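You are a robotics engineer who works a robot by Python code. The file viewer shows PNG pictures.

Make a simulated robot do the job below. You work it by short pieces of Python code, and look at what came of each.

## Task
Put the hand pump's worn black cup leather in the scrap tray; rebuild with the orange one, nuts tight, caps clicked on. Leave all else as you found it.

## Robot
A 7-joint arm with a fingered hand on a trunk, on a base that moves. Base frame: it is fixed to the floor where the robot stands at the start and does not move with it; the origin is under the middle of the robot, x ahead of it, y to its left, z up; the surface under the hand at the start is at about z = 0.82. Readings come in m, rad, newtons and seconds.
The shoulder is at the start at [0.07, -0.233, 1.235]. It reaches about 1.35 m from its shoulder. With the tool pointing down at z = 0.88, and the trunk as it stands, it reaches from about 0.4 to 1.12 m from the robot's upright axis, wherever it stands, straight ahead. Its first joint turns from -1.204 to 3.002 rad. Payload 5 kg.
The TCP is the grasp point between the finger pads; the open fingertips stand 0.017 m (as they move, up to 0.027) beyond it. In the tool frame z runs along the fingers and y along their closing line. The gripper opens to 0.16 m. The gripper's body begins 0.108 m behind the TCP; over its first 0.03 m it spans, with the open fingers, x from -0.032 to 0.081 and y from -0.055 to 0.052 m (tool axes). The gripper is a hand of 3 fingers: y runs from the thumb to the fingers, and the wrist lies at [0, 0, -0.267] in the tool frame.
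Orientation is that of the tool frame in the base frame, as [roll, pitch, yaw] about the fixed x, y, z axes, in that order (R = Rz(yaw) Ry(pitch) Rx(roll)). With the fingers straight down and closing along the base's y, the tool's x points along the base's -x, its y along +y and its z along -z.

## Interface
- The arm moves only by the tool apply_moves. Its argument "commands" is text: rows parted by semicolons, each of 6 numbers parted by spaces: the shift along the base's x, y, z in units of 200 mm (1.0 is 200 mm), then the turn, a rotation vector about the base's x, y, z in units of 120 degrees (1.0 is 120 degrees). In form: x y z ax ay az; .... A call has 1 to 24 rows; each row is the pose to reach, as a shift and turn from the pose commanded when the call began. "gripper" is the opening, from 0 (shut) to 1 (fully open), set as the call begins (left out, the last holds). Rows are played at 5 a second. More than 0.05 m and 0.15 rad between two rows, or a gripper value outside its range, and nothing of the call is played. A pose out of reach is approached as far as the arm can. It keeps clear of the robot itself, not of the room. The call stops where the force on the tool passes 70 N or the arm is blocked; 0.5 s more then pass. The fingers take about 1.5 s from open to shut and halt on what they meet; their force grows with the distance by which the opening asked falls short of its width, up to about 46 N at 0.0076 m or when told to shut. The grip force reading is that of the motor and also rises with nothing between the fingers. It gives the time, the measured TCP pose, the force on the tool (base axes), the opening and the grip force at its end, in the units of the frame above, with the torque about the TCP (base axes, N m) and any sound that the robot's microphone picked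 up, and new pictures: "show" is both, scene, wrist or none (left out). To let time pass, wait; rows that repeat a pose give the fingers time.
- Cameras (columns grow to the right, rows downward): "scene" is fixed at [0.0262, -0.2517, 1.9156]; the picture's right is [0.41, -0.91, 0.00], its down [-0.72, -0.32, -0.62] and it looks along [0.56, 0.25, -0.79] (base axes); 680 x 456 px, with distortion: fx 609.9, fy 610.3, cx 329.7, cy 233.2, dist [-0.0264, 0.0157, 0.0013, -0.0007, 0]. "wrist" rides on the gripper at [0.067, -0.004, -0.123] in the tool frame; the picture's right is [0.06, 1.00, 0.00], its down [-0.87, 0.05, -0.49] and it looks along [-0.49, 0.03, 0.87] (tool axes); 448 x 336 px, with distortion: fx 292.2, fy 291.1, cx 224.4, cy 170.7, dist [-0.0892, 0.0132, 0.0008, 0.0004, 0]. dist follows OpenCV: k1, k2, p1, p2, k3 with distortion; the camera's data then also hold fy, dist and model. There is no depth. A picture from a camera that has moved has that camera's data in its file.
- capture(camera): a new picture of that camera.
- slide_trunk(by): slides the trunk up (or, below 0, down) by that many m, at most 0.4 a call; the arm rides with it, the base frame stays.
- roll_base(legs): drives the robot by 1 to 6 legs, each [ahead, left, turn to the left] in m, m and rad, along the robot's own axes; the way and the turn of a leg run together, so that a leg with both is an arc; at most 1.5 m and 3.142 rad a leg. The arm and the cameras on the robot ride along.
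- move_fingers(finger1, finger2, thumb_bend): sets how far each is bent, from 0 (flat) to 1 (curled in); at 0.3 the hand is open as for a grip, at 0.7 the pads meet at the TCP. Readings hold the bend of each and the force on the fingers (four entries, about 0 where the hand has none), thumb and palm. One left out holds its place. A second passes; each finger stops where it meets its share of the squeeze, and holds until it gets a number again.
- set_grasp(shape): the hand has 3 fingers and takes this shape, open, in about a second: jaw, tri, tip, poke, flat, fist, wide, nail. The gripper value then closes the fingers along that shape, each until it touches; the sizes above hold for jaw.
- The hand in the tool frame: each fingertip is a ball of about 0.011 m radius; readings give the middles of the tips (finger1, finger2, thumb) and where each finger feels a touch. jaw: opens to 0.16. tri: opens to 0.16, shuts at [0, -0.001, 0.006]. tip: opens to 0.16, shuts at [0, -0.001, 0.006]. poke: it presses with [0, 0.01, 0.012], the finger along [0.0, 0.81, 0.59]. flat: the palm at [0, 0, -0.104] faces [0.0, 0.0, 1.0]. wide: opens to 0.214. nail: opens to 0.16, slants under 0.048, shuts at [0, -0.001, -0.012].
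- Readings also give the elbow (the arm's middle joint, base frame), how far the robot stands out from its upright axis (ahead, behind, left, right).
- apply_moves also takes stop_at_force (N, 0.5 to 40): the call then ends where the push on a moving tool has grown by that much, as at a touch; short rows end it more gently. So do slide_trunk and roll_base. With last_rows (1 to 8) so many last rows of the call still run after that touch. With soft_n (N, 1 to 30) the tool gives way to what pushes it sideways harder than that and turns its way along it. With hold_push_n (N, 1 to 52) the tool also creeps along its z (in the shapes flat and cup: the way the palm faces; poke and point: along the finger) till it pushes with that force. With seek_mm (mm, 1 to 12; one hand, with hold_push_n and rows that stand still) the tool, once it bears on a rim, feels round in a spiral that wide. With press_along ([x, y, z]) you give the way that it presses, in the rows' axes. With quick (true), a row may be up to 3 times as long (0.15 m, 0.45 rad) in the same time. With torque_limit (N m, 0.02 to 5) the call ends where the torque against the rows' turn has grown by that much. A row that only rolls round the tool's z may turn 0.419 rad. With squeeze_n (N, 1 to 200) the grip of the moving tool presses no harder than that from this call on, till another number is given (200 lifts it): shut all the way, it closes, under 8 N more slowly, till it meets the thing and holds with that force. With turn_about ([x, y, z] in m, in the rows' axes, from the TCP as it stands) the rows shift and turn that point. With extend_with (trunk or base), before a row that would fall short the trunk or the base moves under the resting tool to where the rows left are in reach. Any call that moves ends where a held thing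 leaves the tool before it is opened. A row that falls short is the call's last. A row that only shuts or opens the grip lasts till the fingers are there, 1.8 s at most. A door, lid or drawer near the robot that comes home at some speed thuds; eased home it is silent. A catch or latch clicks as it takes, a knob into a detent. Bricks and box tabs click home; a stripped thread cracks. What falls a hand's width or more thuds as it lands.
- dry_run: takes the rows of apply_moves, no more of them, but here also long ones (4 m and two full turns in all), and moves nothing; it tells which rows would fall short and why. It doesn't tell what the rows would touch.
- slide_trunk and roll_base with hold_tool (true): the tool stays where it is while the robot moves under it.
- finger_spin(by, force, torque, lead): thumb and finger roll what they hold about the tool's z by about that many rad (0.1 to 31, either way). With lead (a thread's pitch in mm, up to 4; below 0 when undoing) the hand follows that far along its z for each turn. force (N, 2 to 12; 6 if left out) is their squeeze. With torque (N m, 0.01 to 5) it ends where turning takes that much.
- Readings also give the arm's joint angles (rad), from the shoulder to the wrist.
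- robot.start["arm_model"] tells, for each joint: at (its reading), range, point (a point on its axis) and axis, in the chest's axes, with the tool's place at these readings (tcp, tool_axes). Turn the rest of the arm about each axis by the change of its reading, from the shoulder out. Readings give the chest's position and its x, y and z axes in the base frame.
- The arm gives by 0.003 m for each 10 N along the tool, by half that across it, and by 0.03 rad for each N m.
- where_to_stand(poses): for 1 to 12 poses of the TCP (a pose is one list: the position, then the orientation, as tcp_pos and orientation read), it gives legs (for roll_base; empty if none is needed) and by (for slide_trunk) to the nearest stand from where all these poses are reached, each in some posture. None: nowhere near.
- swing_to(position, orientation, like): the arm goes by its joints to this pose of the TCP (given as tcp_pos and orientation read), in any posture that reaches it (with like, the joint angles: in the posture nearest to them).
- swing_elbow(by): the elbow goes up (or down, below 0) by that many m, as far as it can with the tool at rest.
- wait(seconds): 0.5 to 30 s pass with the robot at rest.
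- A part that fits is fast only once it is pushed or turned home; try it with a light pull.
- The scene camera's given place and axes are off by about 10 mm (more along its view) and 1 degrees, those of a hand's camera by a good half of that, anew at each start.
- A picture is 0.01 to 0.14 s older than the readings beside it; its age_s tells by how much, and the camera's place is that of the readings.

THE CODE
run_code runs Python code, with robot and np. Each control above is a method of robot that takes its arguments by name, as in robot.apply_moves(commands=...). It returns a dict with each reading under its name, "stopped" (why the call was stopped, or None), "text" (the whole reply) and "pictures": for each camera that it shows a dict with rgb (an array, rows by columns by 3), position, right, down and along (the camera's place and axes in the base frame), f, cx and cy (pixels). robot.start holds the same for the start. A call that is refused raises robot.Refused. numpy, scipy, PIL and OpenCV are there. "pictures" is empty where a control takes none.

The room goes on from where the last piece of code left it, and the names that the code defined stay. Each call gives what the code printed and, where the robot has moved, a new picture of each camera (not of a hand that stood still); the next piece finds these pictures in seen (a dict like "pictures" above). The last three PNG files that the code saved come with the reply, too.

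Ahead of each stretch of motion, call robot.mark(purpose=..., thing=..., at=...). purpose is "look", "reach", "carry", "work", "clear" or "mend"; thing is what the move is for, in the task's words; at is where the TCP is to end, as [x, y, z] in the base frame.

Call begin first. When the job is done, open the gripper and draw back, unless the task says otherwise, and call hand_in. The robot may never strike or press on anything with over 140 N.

Request:
begin()

```text
The code runs in /workdir/runs/start0.
t: 0.0
tcp_pos: [0.6554, 0.0867, 1.156]
orientation: [3.14, -0.002, 3.14]
force: [0.0, 0.4, -0.1]
ft_torque: [-0.01, -0.01, 0.01]
opening: 0.1599
finger_force: 0.0
shape: jaw
bend: [0.3, 0.3, 0.3]
finger forces: [0.0, 0.0, 0.0, 0.1, 0.1, 0.0]
fingertips: [[0.0152, 0.0899, 0.0068], [-0.0149, 0.0894, 0.0069], [0.0, -0.0918, 0.0046]]
joint angles: [2.138, 0.243, -1.691, 1.806, -1.461, 0.536, 1.56]
elbow: [0.5376, -0.3333, 1.5281]
trunk travel left (down, up): [-0.625, 0.315]
robot x, y, heading: [0.0018, 0.0016, -0.001]
stands out: [0.707, 0.28, 0.28, 0.405]
chest position: [0.0062, -0.0021, 1.2344]
chest axes: [[1.0, 0.0, -0.0045], [0.0, 1.0, 0.002], [0.0045, -0.002, 1.0]]
at 0 s; pictures: scene, wrist
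```

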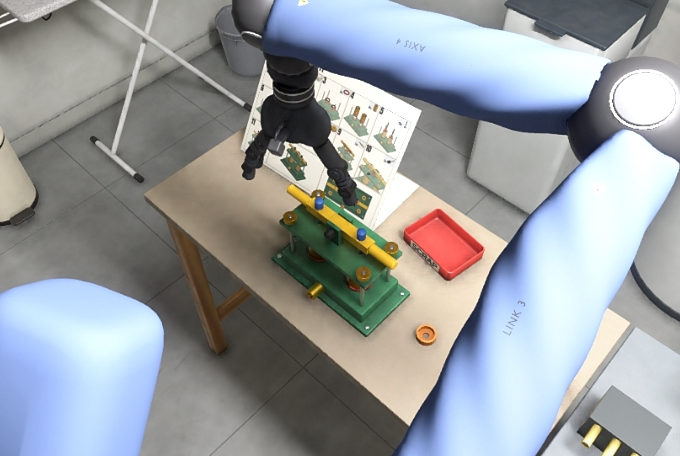

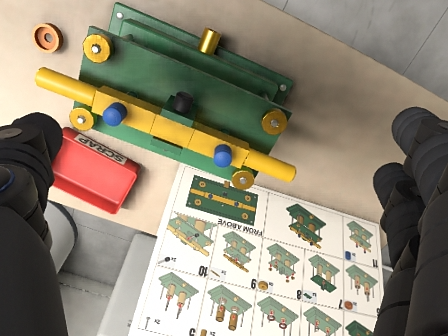

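```python
from PIL import Image
import cv2, os, json
print(os.getcwd())
st=robot.start
print({k:(v if k not in('pictures',) else None) for k,v in st.items()})
for k,p in st['pictures'].items():
    print(k,{a:b for a,b in p.items() if a!='rgb'})
def up(rgb,box=None,s=3,name='a.png'):
    im=Image.fromarray(np.asarray(rgb).astype(np.uint8))
    if box: im=im.crop(box)
    im=im.resize((int(im.width*s),int(im.height*s)),Image.LANCZOS)
    im.save(name)
up(st['pictures']['scene']['rgb'],(230,50,500,360),4,'s.png')
up(st['pictures']['wrist']['rgb'],None,3,'w.png')
```

```text
/workdir/runs/start0
{'stopped': None, 'text': 't: 0.0\ntcp_pos: [0.6554, 0.0867, 1.156]\norientation: [3.14, -0.002, 3.14]\nforce: [0.0, 0.4, -0.1]\nft_torque: [-0.01, -0.01, 0.01]\nopening: 0.1599\nfinger_force: 0.0\nshape: jaw\nbend: [0.3, 0.3, 0.3]\nfinger forces: [0.0, 0.0, 0.0, 0.1, 0.1, 0.0]\nfingertips: [[0.0152, 0.0899, 0.0068], [-0.0149, 0.0894, 0.0069], [0.0, -0.0918, 0.0046]]\njoint angles: [2.138, 0.243, -1.691, 1.806, -1.461, 0.536, 1.56]\nelbow: [0.5376, -0.3333, 1.5281]\ntrunk travel left (down, up): [-0.625, 0.315]\nrobot x, y, heading: [0.0018, 0.0016, -0.001]\nstands out: [0.707, 0.28, 0.28, 0.405]\nchest position: [0.0062, -0.0021, 1.2344]\nchest axes: [[1.0, 0.0, -0.0045], [0.0, 1.0, 0.002], [0.0045, -0.002, 1.0]]', 't': 0.0, 'tcp_pos': [0.6554, 0.0867, 1.156], 'orientation': [3.14, -0.002, 3.14], 'force': [0.0, 0.4, -0.1], 'ft_torque': [-0.01, -0.01, 0.01], 'opening': 0.1599, 'finger_force': 0.0, 'shape': 'jaw', 'bend': [0.3, 0.3, 0.3], 'finger forces': [0.0, 0.0, 0.0, 0.1, 0.1, 0.0], 'fingertips': [[0.0152, 0.0899, 0.0068], [-0.0149, 0.0894, 0.0069], [0.0, -0.0918, 0.0046]], 'joint angles': [2.138, 0.243, -1.691, 1.806, -1.461, 0.536, 1.56], 'elbow': [0.5376, -0.3333, 1.5281], 'trunk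 travel left (down, up)': [-0.625, 0.315], 'robot x, y, heading': [0.0018, 0.0016, -0.001], 'stands out': [0.707, 0.28, 0.28, 0.405], 'chest position': [0.0062, -0.0021, 1.2344], 'chest axes': [[1.0, 0.0, -0.0045], [0.0, 1.0, 0.002], [0.0045, -0.002, 1.0]], 'pictures': None, 'arm_model': {'at': [2.1382, 0.24278, -1.69035, 1.80694, -1.46084, 0.53599, 1.56067], 'range': [[-1.15192, 2.96706], [-0.40143, 2.56563], [-2.56563, 2.56563], [0.03491, 2.51327], [-1.46608, 1.46608], [-2.00713, 2.00713], [-3.00197, 3.00197]], 'point': [[0.0644, -0.1428, 0.0011], [0.0644, -0.2308, 0.0013], [0.202, -0.2711, 0.0899], [0.5329, -0.3289, 0.2976], [0.5935, 0.0921, 0.276], [0.6422, 0.0914, 0.1954], [0.6427, 0.0912, 0.1404]], 'axis': [[0.0, -1.0, 0.002], [0.5412, -0.0017, -0.8409], [0.8163, -0.2393, 0.5258], [-0.5132, 0.1175, 0.8502], [0.8557, -0.0072, 0.5175], [0.0101, 0.9999, -0.0029], [0.0079, -0.003, -1.0]], 'slides': [False, False, False, False, False, False, False], 'tcp': [0.6443, 0.0906, -0.0713], 'tool_axes': [[-1.0, -0.0001, -0.0079], [-0.0001, 1.0, -0.003], [0.0079, -0.003, -1.0]]}}
scene {'position': array([ 0.0262, -0.2517,  1.9156]), 'right': array([ 0.4107, -0.9118,  0.    ]), 'down': array([-0.7188, -0.3238, -0.6152]), 'along': array([ 0.5609,  0.2527, -0.7883]), 'f': 609.9, 'cx': 329.7, 'cy': 233.2, 'fy': 610.3, 'dist': array([-0.0264,  0.0157,  0.0013, -0.0007,  0.    ]), 'model': 'radial', 'age_s': 0.076}
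wrist {'position': array([0.5899, 0.0817, 1.2819]), 'right': array([-0.0622,  0.9981, -0.0012]), 'down': array([0.8695, 0.0547, 0.4907]), 'along': array([ 0.4899,  0.0295, -0.8713]), 'f': 292.2, 'cx': 224.4, 'cy': 170.7, 'fy': 291.1, 'dist': array([-0.0892,  0.0132,  0.0008,  0.0004,  0.    ]), 'model': 'radial', 'age_s': 0.07}
at 0 s; pictures: s.png, w.png
```

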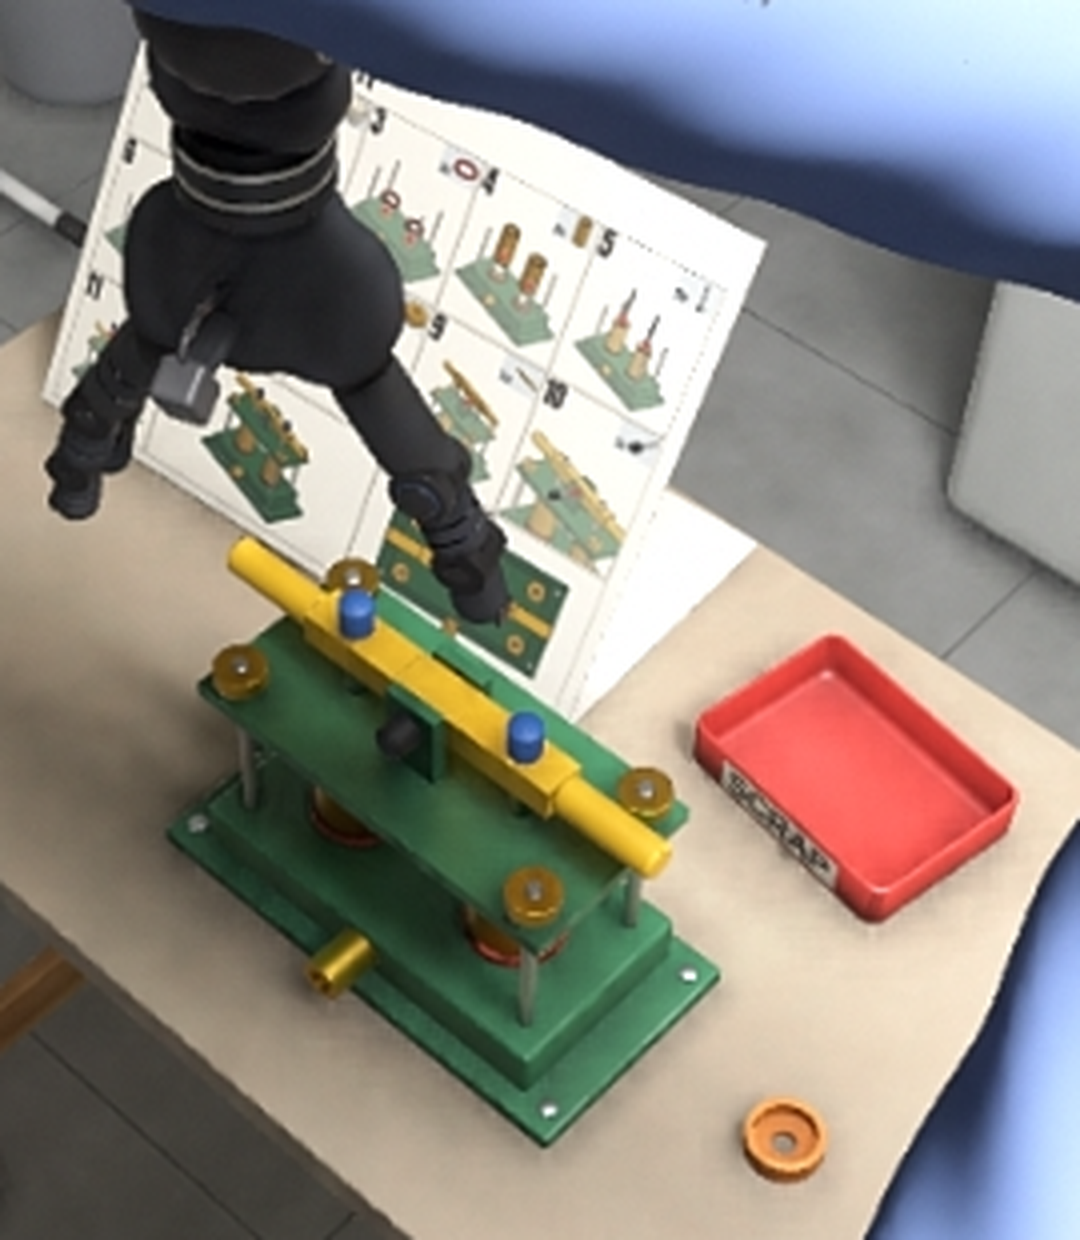

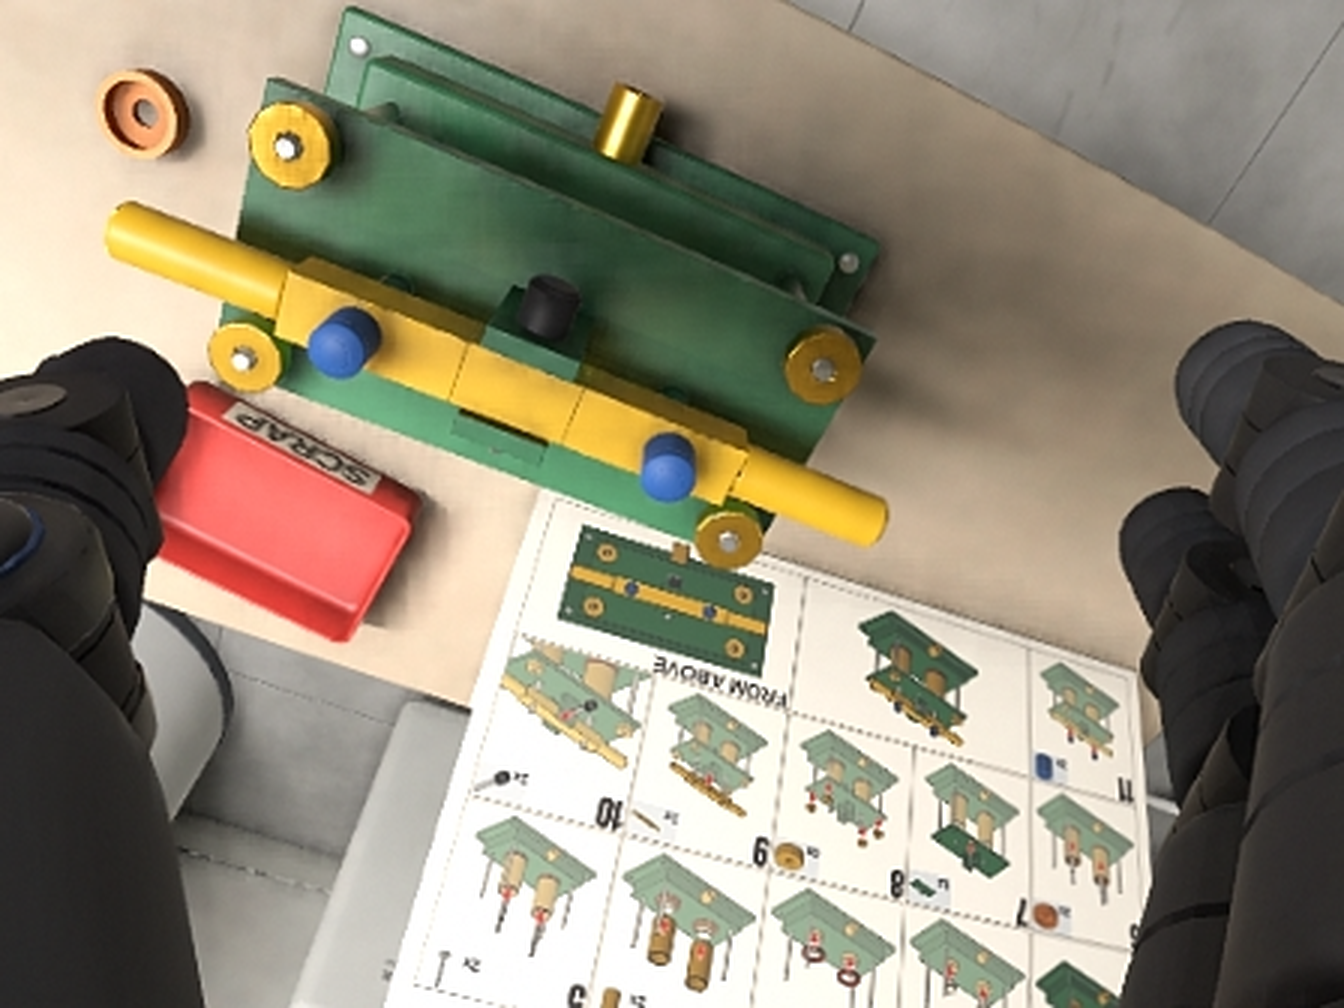

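```python
def cap(cam,n=1):
    ims=[]
    for i in range(n):
        r=robot.capture(camera=cam)
        p=r['pictures'][cam]
        ims.append(np.asarray(p['rgb']).astype(float))
    p=dict(p); p['rgb']=np.mean(ims,0).round().astype(np.uint8)
    return p
W0=cap('wrist',4); S0=cap('scene',4)
im=Image.fromarray(W0['rgb']).crop((120,150,400,336)).rotate(180)
im.resize((im.width*5,im.height*5),Image.BICUBIC).save('w.png')
up(S0['rgb'],(235,60,430,240),6,'s.png')
print(robot.capture(camera='scene')['text'])
```

```text
taken
at 0 s; pictures: w.png, s.png
```

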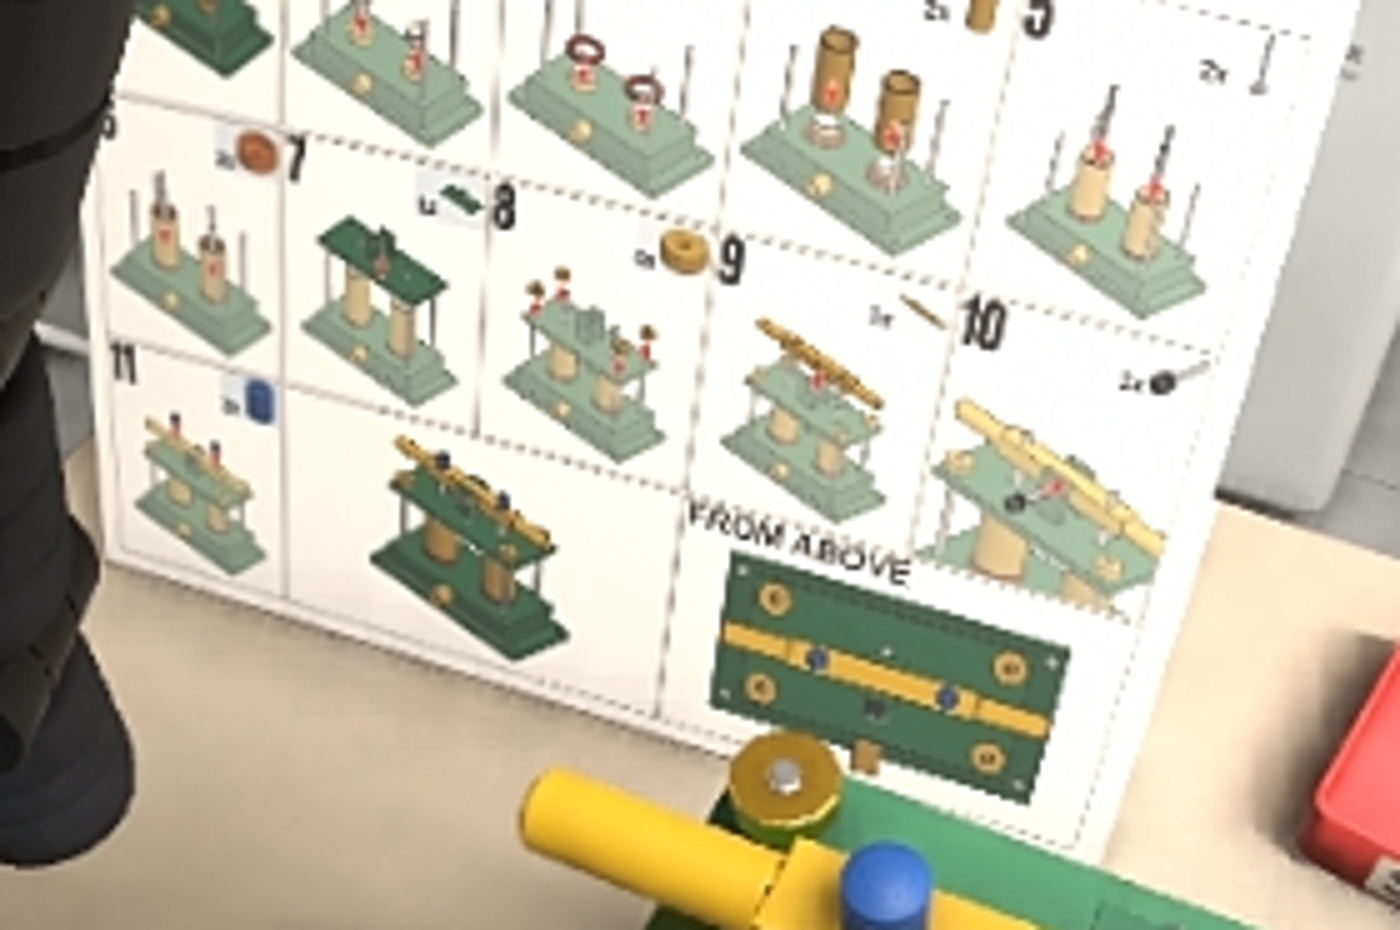

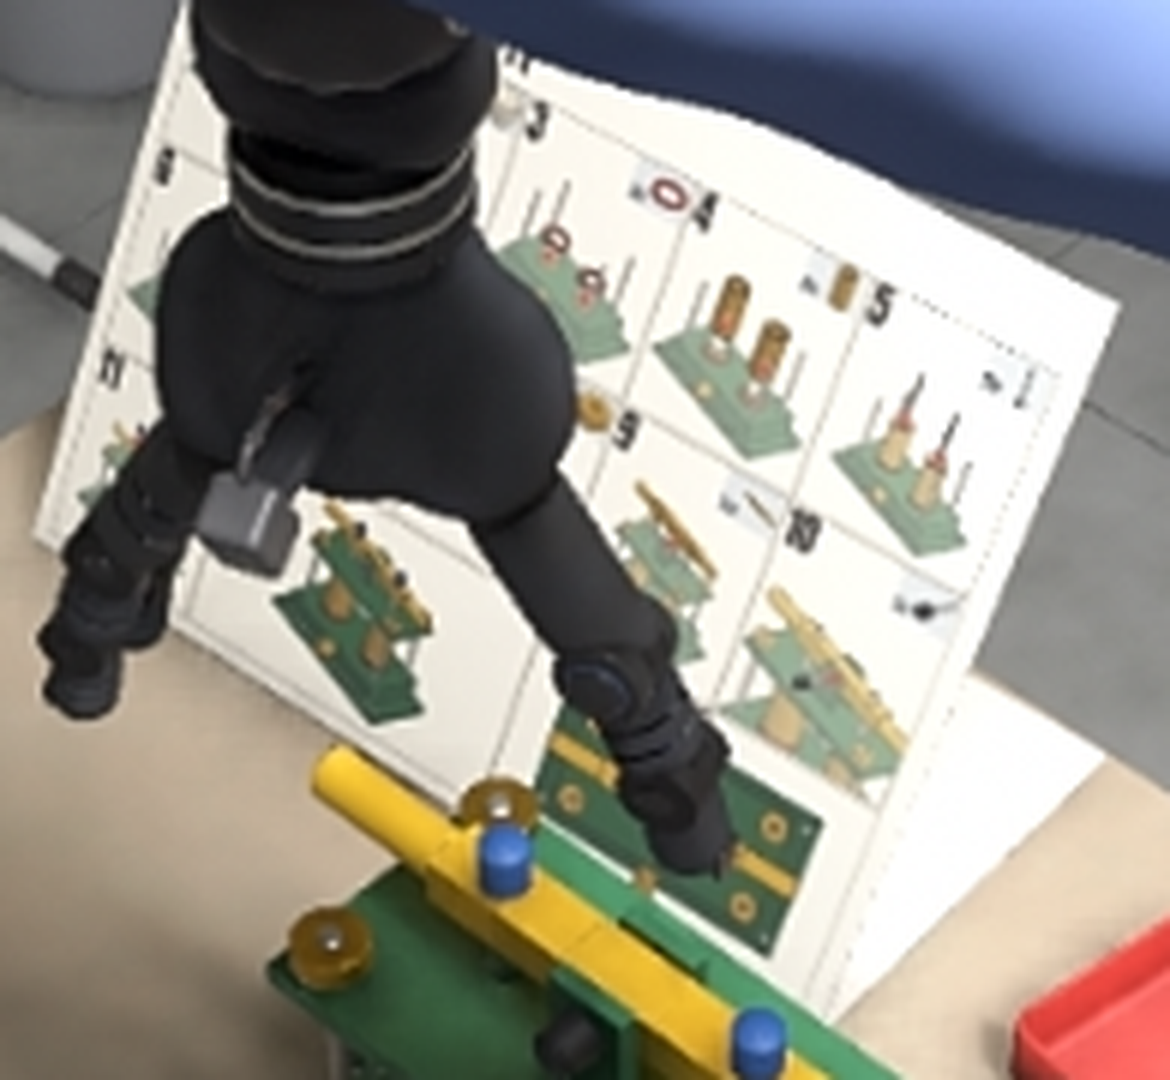

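```python
from scipy.spatial.transform import Rotation as Rot
from scipy.optimize import least_squares
np.set_printoptions(precision=4,suppress=True,linewidth=150)
def KD(p):
    return np.array([[p['f'],0,p['cx']],[0,p['fy'],p['cy']],[0,0,1.]]),np.array(p['dist'],float)
def Rc(p): return np.array([p['right'],p['down'],p['along']],float).T
def ray(p,uv):
    K,D=KD(p)
    n=cv2.undistortPointsIter(np.array([[uv]],float),K,D,None,None,(3,50,1e-9))[0,0]
    d=Rc(p)@np.array([n[0],n[1],1.]); return np.array(p['position'],float),d/np.linalg.norm(d)
def proj(p,X):
    K,D=KD(p); X=np.atleast_2d(np.array(X,float))
    c=(X-np.array(p['position']))@Rc(p)
    uv,_=cv2.projectPoints(c,np.zeros(3),np.zeros(3),K,D); return uv[:,0,:].squeeze()
def onz(p,uv,z):
    o,d=ray(p,uv); return o+d*(z-o[2])/d[2]
def tri(*obs):
    A=np.zeros((3,3));b=np.zeros(3);rs=[]
    for p,uv in obs:
        o,d=ray(p,uv);M=np.eye(3)-np.outer(d,d);A+=M;b+=M@o;rs.append((o,M))
    X=np.linalg.solve(A,b); return X,[round(float(np.linalg.norm(M@(X-o))),4) for o,M in rs]
def px(u,v,box,s): return ((u+.5)/s-.5+box[0],(v+.5)/s-.5+box[1])
sp={'A':(240,668),'B':(353,578),'C':(534,890),'D':(646,790),'capL':(357,601),'capR':(526,724),'sNL':(198,823),'sNR':(549,1110),'cup':(785,1131),'knob':(393,740),'spout':(322,980)}
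wp={'A':(823,369),'B':(729,541),'C':(288,146),'D':(242,360),'capL':(668,476),'capR':(336,351),'sNL':(848,264),'sNR':(359,46),'cup':(138,112)}
for k in wp:
    print(k,*tri((S0,px(*sp[k],(230,50),4)),(W0,px(*wp[k],(0,0),3))))
up(W0['rgb'],(20,0,180,140),8,'w1.png')
up(W0['rgb'],(150,60,310,200),8,'w2.png')
up(S0['rgb'],(265,175,420,345),7,'s.png')
```

```text
A [0.698  0.1408 0.9776] [0.0021, 0.0021]
B [0.7753 0.1142 0.9764] [0.002, 0.002]
C [ 0.6305 -0.0448  0.9815] [0.0026, 0.0026]
D [ 0.7066 -0.0722  0.9805] [0.0021, 0.0021]
capL [0.7208 0.0861 1.0285] [0.0023, 0.0023]
capR [ 0.6837 -0.0174  1.0293] [0.0022, 0.0022]
sNL [0.6904 0.1721 0.8384] [0.0034, 0.0034]
sNR [ 0.6044 -0.0684  0.8345] [0.0046, 0.0046]
cup [ 0.6377 -0.1805  0.8377] [0.0061, 0.0061]
at 0 s; pictures: w1.png, w2.png, s.png
```

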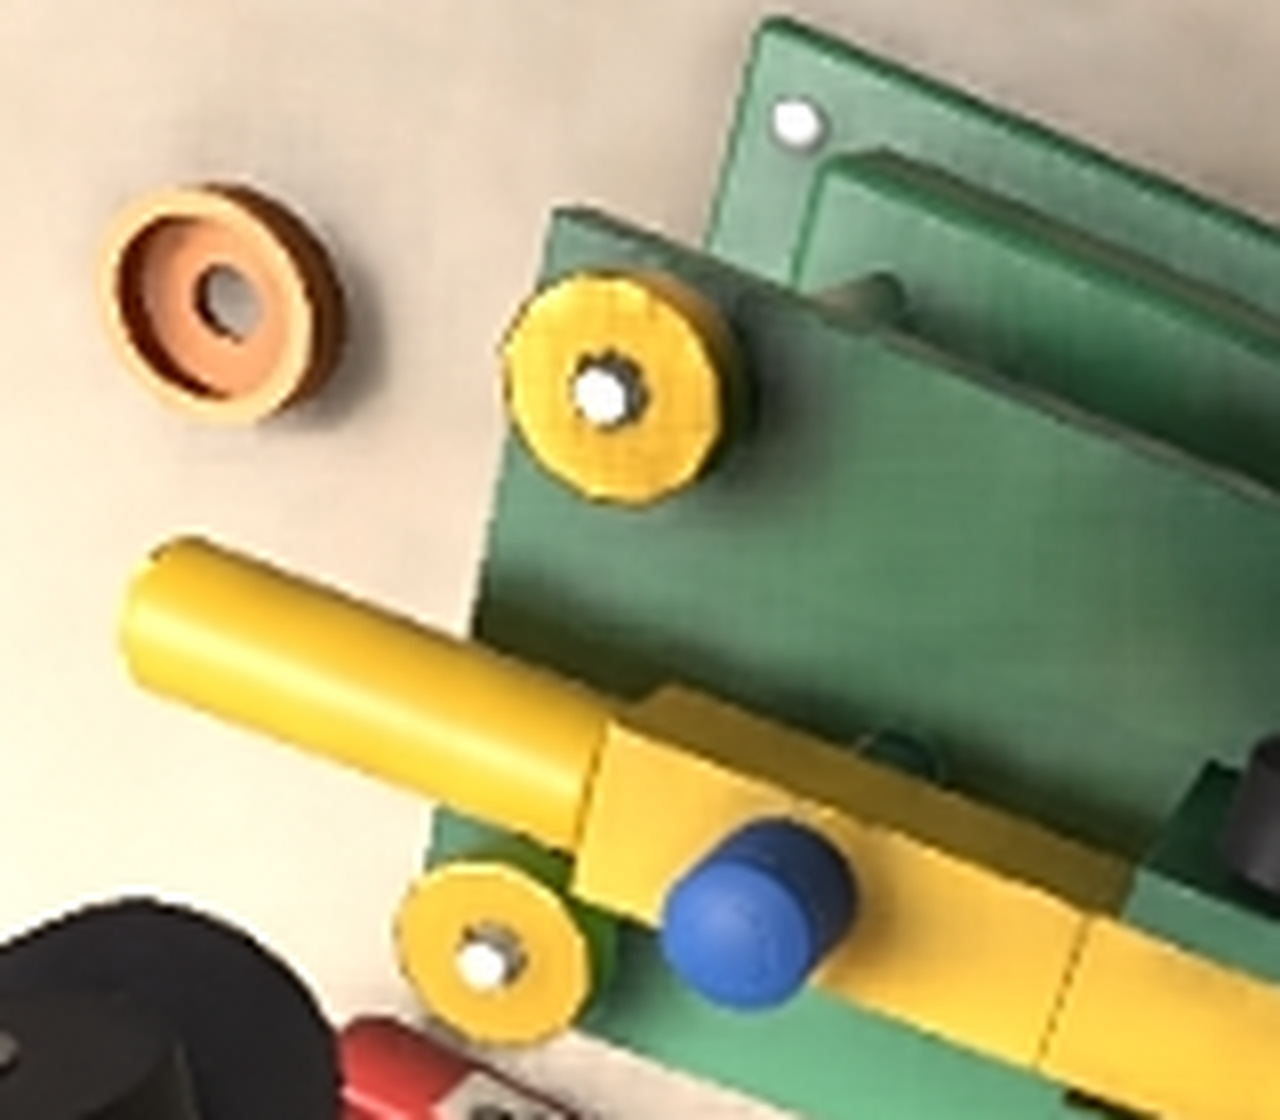

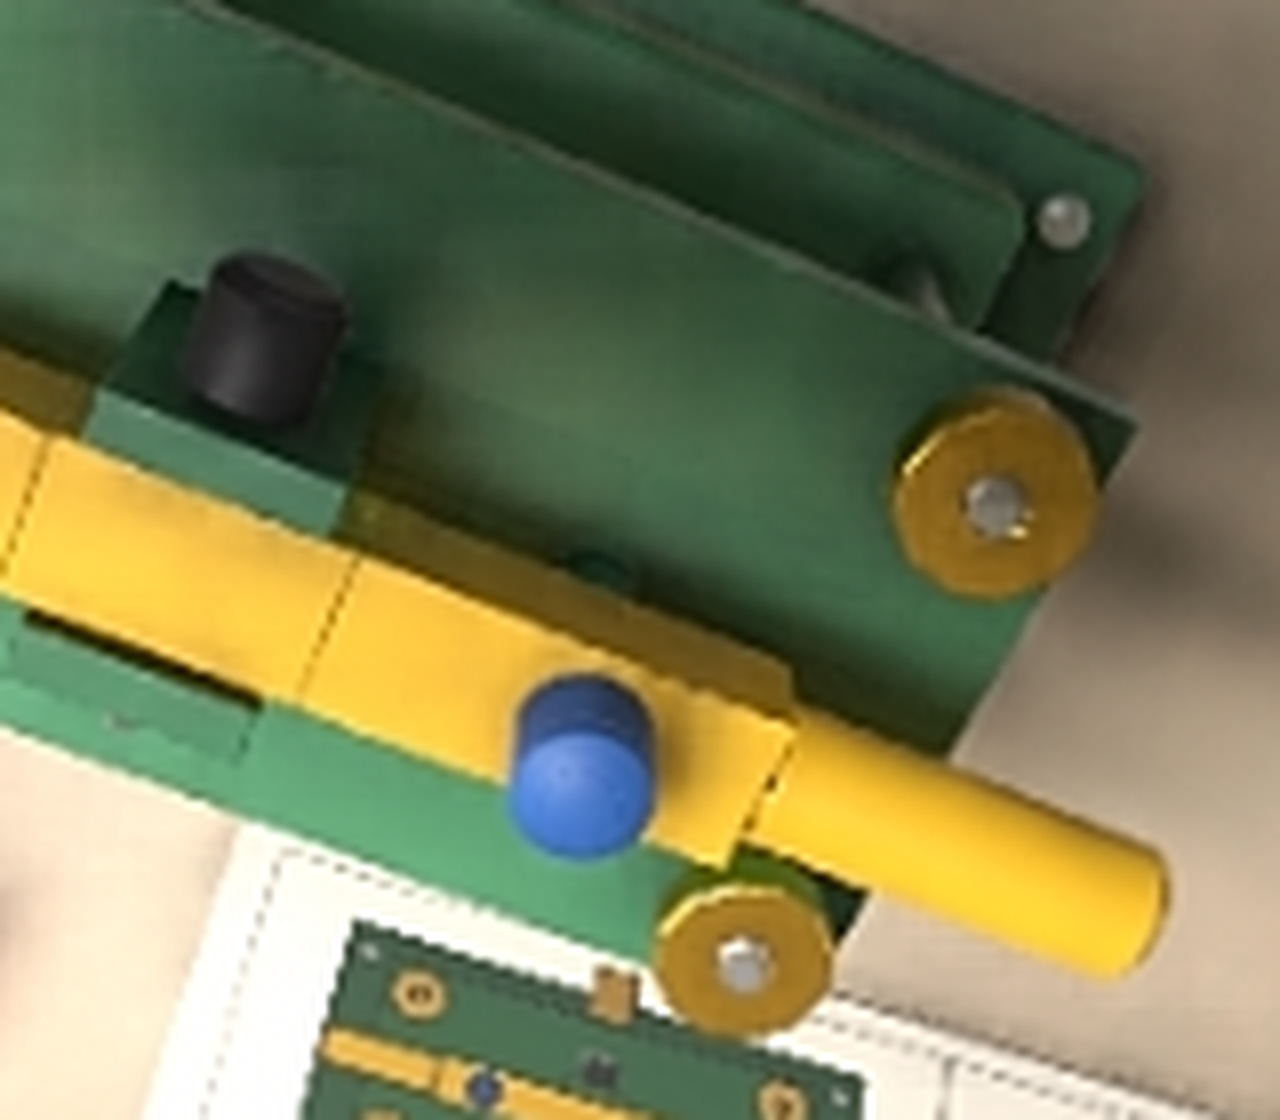

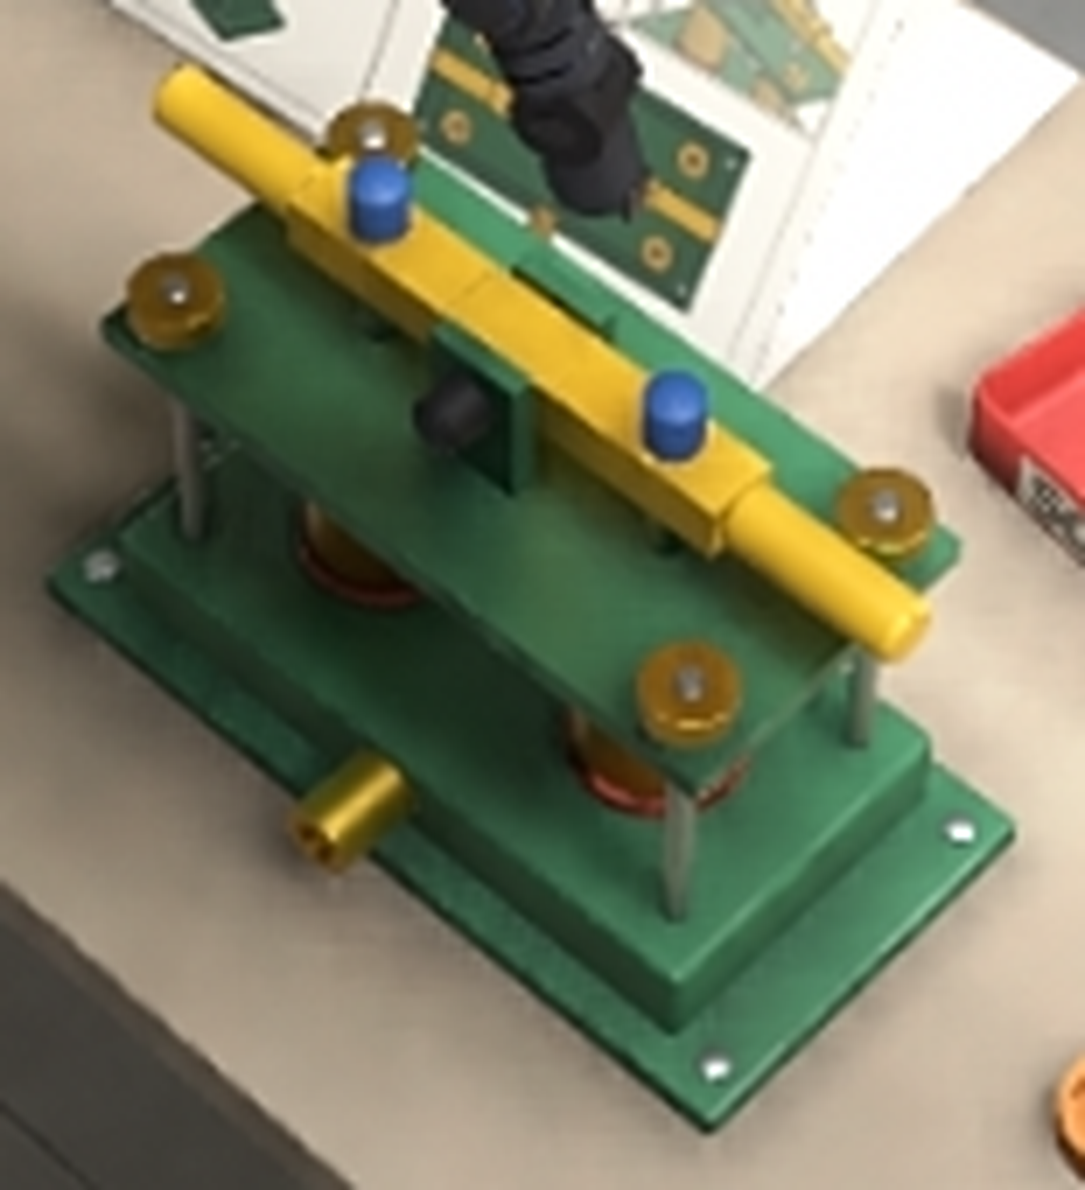

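```python
PC=np.array([0.7026,0.0345,0.]); ang=np.radians(70.1)
U=np.array([np.cos(ang),np.sin(ang),0]); V=np.array([np.sin(ang),-np.cos(ang),0]); Z=np.array([0,0,1.])
def P(u,v,z): return PC+u*U+v*V+z*Z
def toP(X): X=np.array(X)-PC; return np.array([X@U,X@V,X[2]])
def ortho(p,z,ur=(-.7,.5),vr=(-.3,.35),res=0.001,grid=0.05,name=None):
    us=np.arange(ur[1],ur[0],-res); vs=np.arange(vr[1],vr[0],-res)
    uu,vv=np.meshgrid(us,vs)
    X=PC+uu[...,None]*U+vv[...,None]*V+z*Z
    uv=proj(p,X.reshape(-1,3)).reshape(len(vs),len(us),2).astype(np.float32)
    im=cv2.remap(np.ascontiguousarray(p['rgb']),uv[...,0],uv[...,1],cv2.INTER_CUBIC)
    if grid:
        for u in np.arange(np.ceil(ur[0]/grid)*grid,ur[1],grid):
            x=int(round((ur[1]-u)/res)); cv2.line(im,(x,0),(x,8),(255,0,255),1); cv2.putText(im,'%g'%round(u*1000),(x-14,22),0,0.36,(255,0,255),1)
            for v in np.arange(np.ceil(vr[0]/grid)*grid,vr[1],grid):
                y=int(round((vr[1]-v)/res)); cv2.drawMarker(im,(x,y),(255,0,255),0,5,1)
        for v in np.arange(np.ceil(vr[0]/grid)*grid,vr[1],grid):
            y=int(round((vr[1]-v)/res)); cv2.putText(im,'%g'%round(v*1000),(2,y+4),0,0.36,(255,0,255),1)
    if name: Image.fromarray(im).save(name)
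    return im
ortho(S0,0.825,name='s.png')
ortho(W0,0.973,(-.18,.18),(-.1,.1),0.00025,0.02,'w.png')
for k in wp:
    print(k,toP(tri((S0,px(*sp[k],(230,50),4)),(W0,px(*wp[k],(0,0),3)))[0]))
import inspect
print([m for m in dir(robot) if not m.startswith('_')])
```

```text
A [ 0.0984 -0.0406  0.9776]
B [0.0997 0.0413 0.9764]
C [-0.0991 -0.0408  0.9815]
D [-0.099   0.0401  0.9805]
capL [ 0.0547 -0.0005  1.0285]
capR [-0.0552 -0.0001  1.0293]
sNL [ 0.1253 -0.0583  0.8384]
sNR [-0.1301 -0.0573  0.8345]
cup [-0.2242  0.0122  0.8377]
['Refused', 'start']
at 0 s; pictures: s.png, w.png
```

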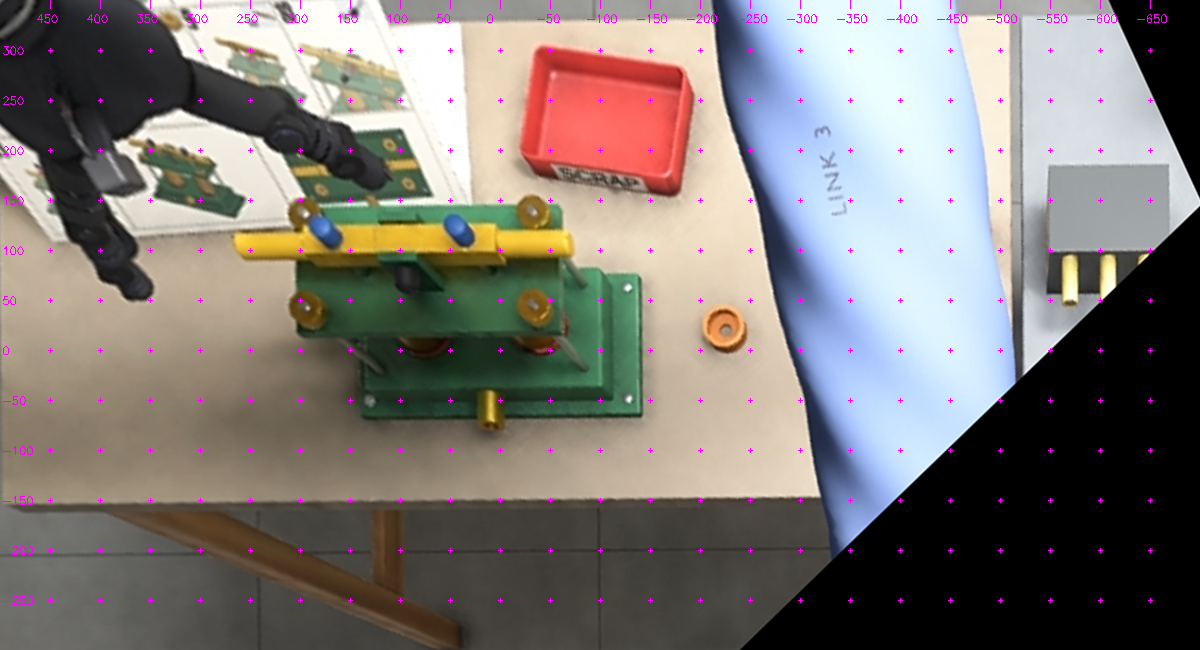

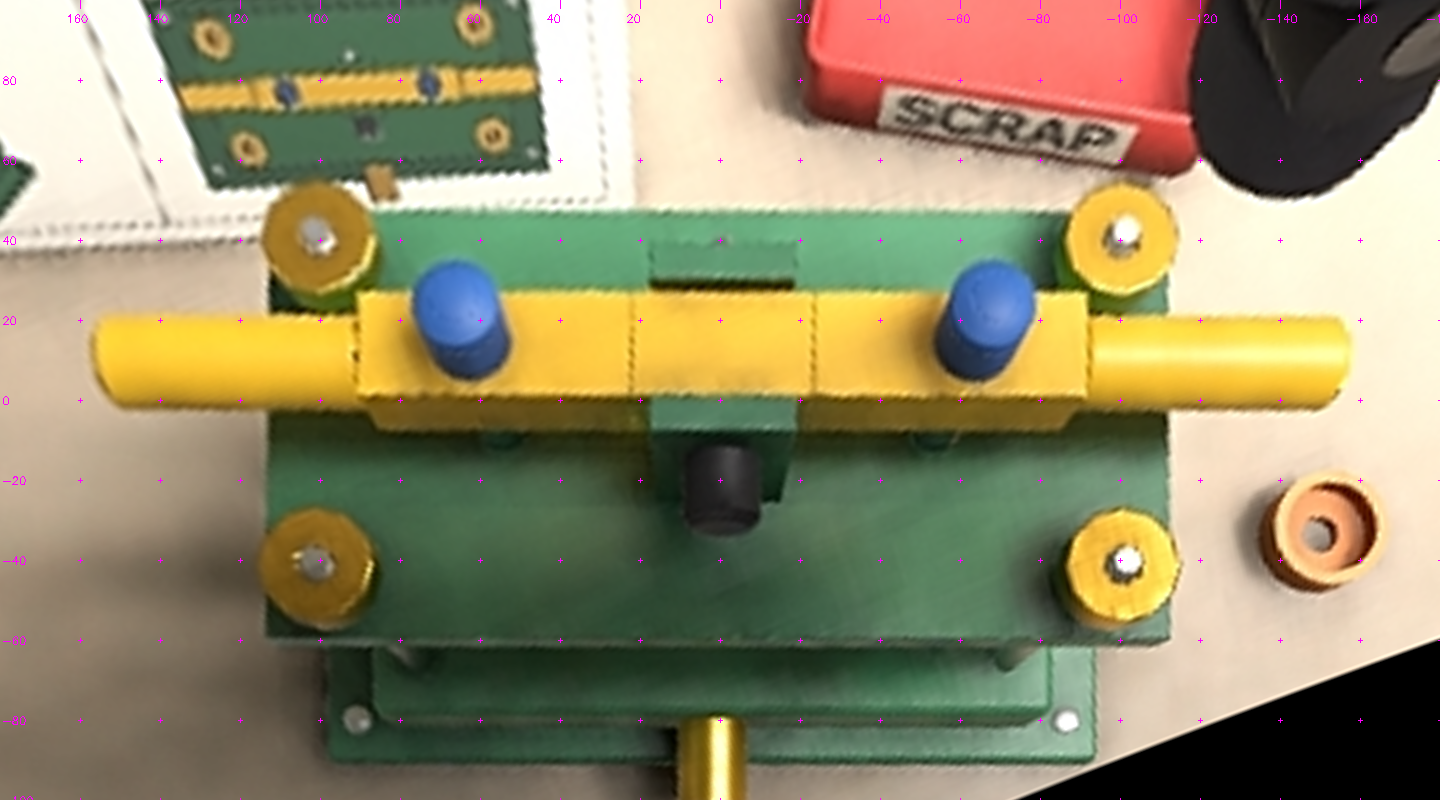

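```python
import time, pickle
LAST=dict(robot.start); LOG=[]; VIEWS=[]
def Rof(r): return Rot.from_euler('xyz',r['orientation'])
def cur(): return np.array(LAST['tcp_pos'],float),Rof(LAST)
def Rdown(yaw=0.,tilt=0.):
    # yaw: about +Z from the pump-aligned pose (tool x=-V, y=U); tilt: about U so that the fingers point toward +V
    R=Rot.from_matrix(np.array([-V,U,-Z]).T)
    return Rot.from_rotvec(Z*yaw)*Rot.from_rotvec(-U*tilt)*R
def note(r,show=True):
    global LAST
    LAST=r; LOG.append({k:v for k,v in r.items() if k!='pictures'})
    if show:
        p,R=cur(); x=R.apply([1,0,0]); 
        print('t=%.1f'%r['t'],'P',toP(p)*1000,'yaw %.1f'%np.degrees(np.arctan2(np.cross(-V,x)[2],-V@x)),'z',R.apply([0,0,1])@np.array([U,V,Z]).T,'F',np.round(np.array(r['force'])@np.array([U,V,Z]).T,1),'T',r['ft_torque'],'op',r['opening'],'ff',r['finger_force'],r['finger forces'],'| stop:',r['stopped'])
        extra=[l for l in r['text'].split('\n') if not l.split(':')[0] in ('t','tcp_pos','orientation','force','ft_torque','opening','finger_force','shape','bend','finger forces','fingertips','joint angles','elbow','trunk travel left (down, up)','robot x, y, heading','stands out','chest position','chest axes')]
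        if extra: print('   ',extra)
    return r
def rows_txt(poses,p0=None,R0=None):
    if p0 is None: p0,R0=cur()
    return '; '.join(' '.join('%.6f'%x for x in list((p-p0)/0.2)+list((R*R0.inv()).as_rotvec()/np.radians(120))) for p,R in poses)
def path(wps,step=0.03,astep=0.12,blend=0.02,ease=True,p0=None,R0=None):
    # polyline through wps [(pos,R or None)], corners rounded, eased at both ends
    if p0 is None: p0,R0=cur()
    ps=[p0];Rs=[R0]
    for p,R in wps: ps.append(np.array(p,float)); Rs.append(R if R is not None else Rs[-1])
    dp=[];ds=[]
    for i in range(len(ps)-1):
        L=np.linalg.norm(ps[i+1]-ps[i]); n=max(2,int(L/0.001),int((Rs[i+1]*Rs[i].inv()).magnitude()/0.005))
        for k in range(n): dp.append(ps[i]+(ps[i+1]-ps[i])*k/n); ds.append(i+k/n)
    dp.append(ps[-1]); ds.append(len(ps)-1); dp=np.array(dp); ds=np.array(ds)
    w=int(blend/0.001)
    if w>0 and len(ps)>2:
        q=dp.copy()
        for j in range(len(dp)):
            h=min(w,j,len(dp)-1-j); q[j]=dp[j-h:j+h+1].mean(0)
        dp=q
    def Rat(s):
        i=min(int(s),len(ps)-2); return Rot.from_rotvec((Rs[i+1]*Rs[i].inv()).as_rotvec()*(s-i))*Rs[i]
    am=np.array([(Rs[i+1]*Rs[i].inv()).magnitude() for i in range(len(ps)-1)])
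    seg=np.maximum(np.linalg.norm(np.diff(dp,axis=0),axis=1)/step,np.diff(ds)*am[np.minimum(ds[:-1].astype(int),len(am)-1)]/astep)+1e-9
    c=np.r_[0,np.cumsum(seg)]; T=c[-1]
    if ease and T>2.5:
        n=int(np.ceil(T+1.6)); wv=np.ones(n); wv[0]=.55; wv[-1]=.3; wv[-2]=min(wv[-2],.65)
        while T/wv.sum()>1: n+=1; wv=np.r_[wv[:1],1,wv[1:]]
    else:
        n=max(1,int(np.ceil(T))); wv=np.ones(n)
    tt=np.cumsum(wv)/wv.sum()*T
    return [(np.array([np.interp(t,c,dp[:,k]) for k in range(3)]),Rat(np.interp(t,c,ds))) for t in tt]
def play(poses,show=True,**kw):
    r=None
    for i in range(0,len(poses),24):
        r=note(robot.apply_moves(commands=rows_txt(poses[i:i+24]),**kw),show)
        kw.pop('gripper',None)
        if r['stopped']: break
    return r
def go(wps,step=0.03,astep=0.12,blend=0.02,**kw): return play(path(wps,step,astep,blend),**kw)
def dry(poses): 
    r=robot.dry_run(commands=rows_txt(poses)); print(r['text']); return r
def mark(purpose,thing,at): robot.mark(purpose=purpose,thing=thing,at=[float(x) for x in at])
def snap(n=2):
    p=cap('wrist',n); p['tcp']=np.array(LAST['tcp_pos']); p['R']=Rof(LAST); p['tips']=np.array(LAST['fingertips']); VIEWS.append(p); return p
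W0['tcp']=np.array(LAST['tcp_pos']); W0['R']=Rof(LAST); W0['tips']=np.array(LAST['fingertips']); VIEWS.append(W0)
print(Rdown().as_euler('xyz'),Rdown(0,1.0).apply([0,0,1]))
dry([(P(.055,0,1.08),Rdown()),(P(.055,0,1.03),Rdown()),(P(.2,-.1,1.05),Rdown()),(P(.2,-.1,.84),Rdown()),(P(.35,-.05,.84),Rdown()),(P(-.35,-.05,.84),Rdown())])
dry([(P(0,-.05,1.1),Rdown()),(P(0,-.08,1.0),Rdown(0,np.pi/2)),(P(0,-.03,1.0),Rdown(0,np.pi/2))])
mark('reach','left blue cap',P(.055,0,1.028))
r=note(robot.set_grasp(shape='tip')); print(r['fingertips'],r['bend'])
```

```text
[-3.1416  0.      2.7943] [ 0.7912 -0.2864 -0.5403]
every row is in reach
fingertips at the last pose, as now bent (base frame): [[0.551, -0.187, 0.835], [0.579, -0.198, 0.835], [0.503, -0.364, 0.837]]
would fall short: row 2, 3 (row 2: the arm would meet the robot's body; short by 0.04 m and 0.611 rad; the last pose is in reach with the trunk moved by 0.2 m; with extend_with the robot looks for a place from which the rows are in reach)
fingertips at the last pose, as now bent (base frame): [[0.71, 0.127, 0.987], [0.71, 0.127, 1.017], [0.646, -0.043, 1.002]]
t=0.9 P [  33.129   -62.7217 1155.9   ] yaw 19.8 z [ 0.0008 -0.0024 -1.    ] F [-0.8 -0.  -0.6] T [-0.03, 0.04, 0.01] op 0.1599 ff 0.1 [0.0, 0.1, 0.0, 0.0, 0.1, 0.0] | stop: None
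[[0.0152, 0.0899, 0.0068], [-0.0149, 0.0894, 0.0069], [0.0, -0.0918, 0.0046]] [0.3, 0.3, 0.3]
at 1 s; pictures: scene, wrist
```

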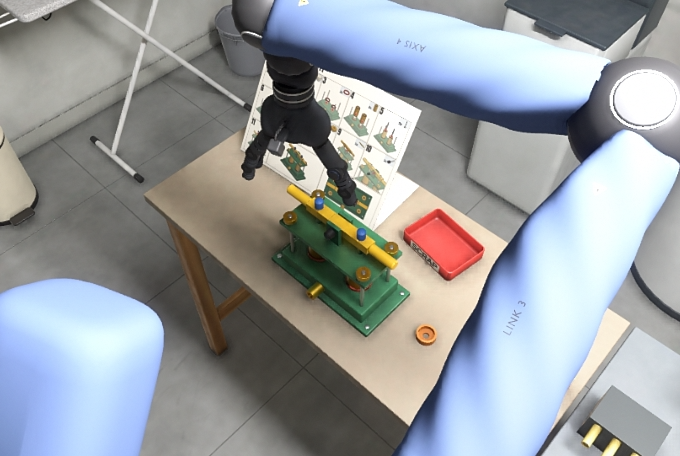

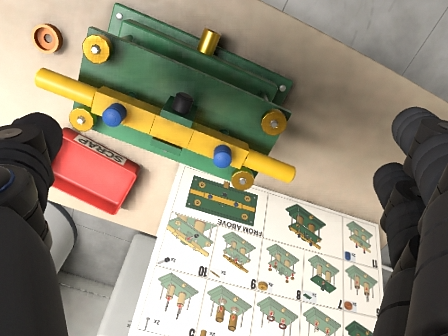

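```python
mark('reach','left blue cap',P(.055,0,1.028))
r=go([(P(.055,-.005,1.085),Rdown())],gripper=0.28); print(r['fingertips'],r['bend'],r['joint angles'])
W1=snap(3); up(W1['rgb'],None,3,'w.png')
S1=cap('scene',2); up(S1['rgb'],(230,50,500,360),4,'s.png')
```

```text
t=3.1 P [  54.7627   -4.7221 1087.5   ] yaw -0.1 z [-0.0026 -0.004  -1.    ] F [-0.1  0.1  0.5] T [0.0, 0.03, 0.01] op 0.0447 ff 0.0 [0.0, 0.0, 0.0, 0.1, 0.1, 0.1] | stop: None
    ["joints allow a turn about the tool's z of: [1.047, -5.236]"]
[[0.0152, 0.029, 0.0046], [-0.0151, 0.0294, 0.0057], [-0.0004, -0.0351, 0.0036]] [0.61, 0.61, 0.58] [2.192, 0.178, -1.965, 1.73, -1.204, 0.559, 1.88]
at 3 s; pictures: scene, wrist, w.png, s.png
```

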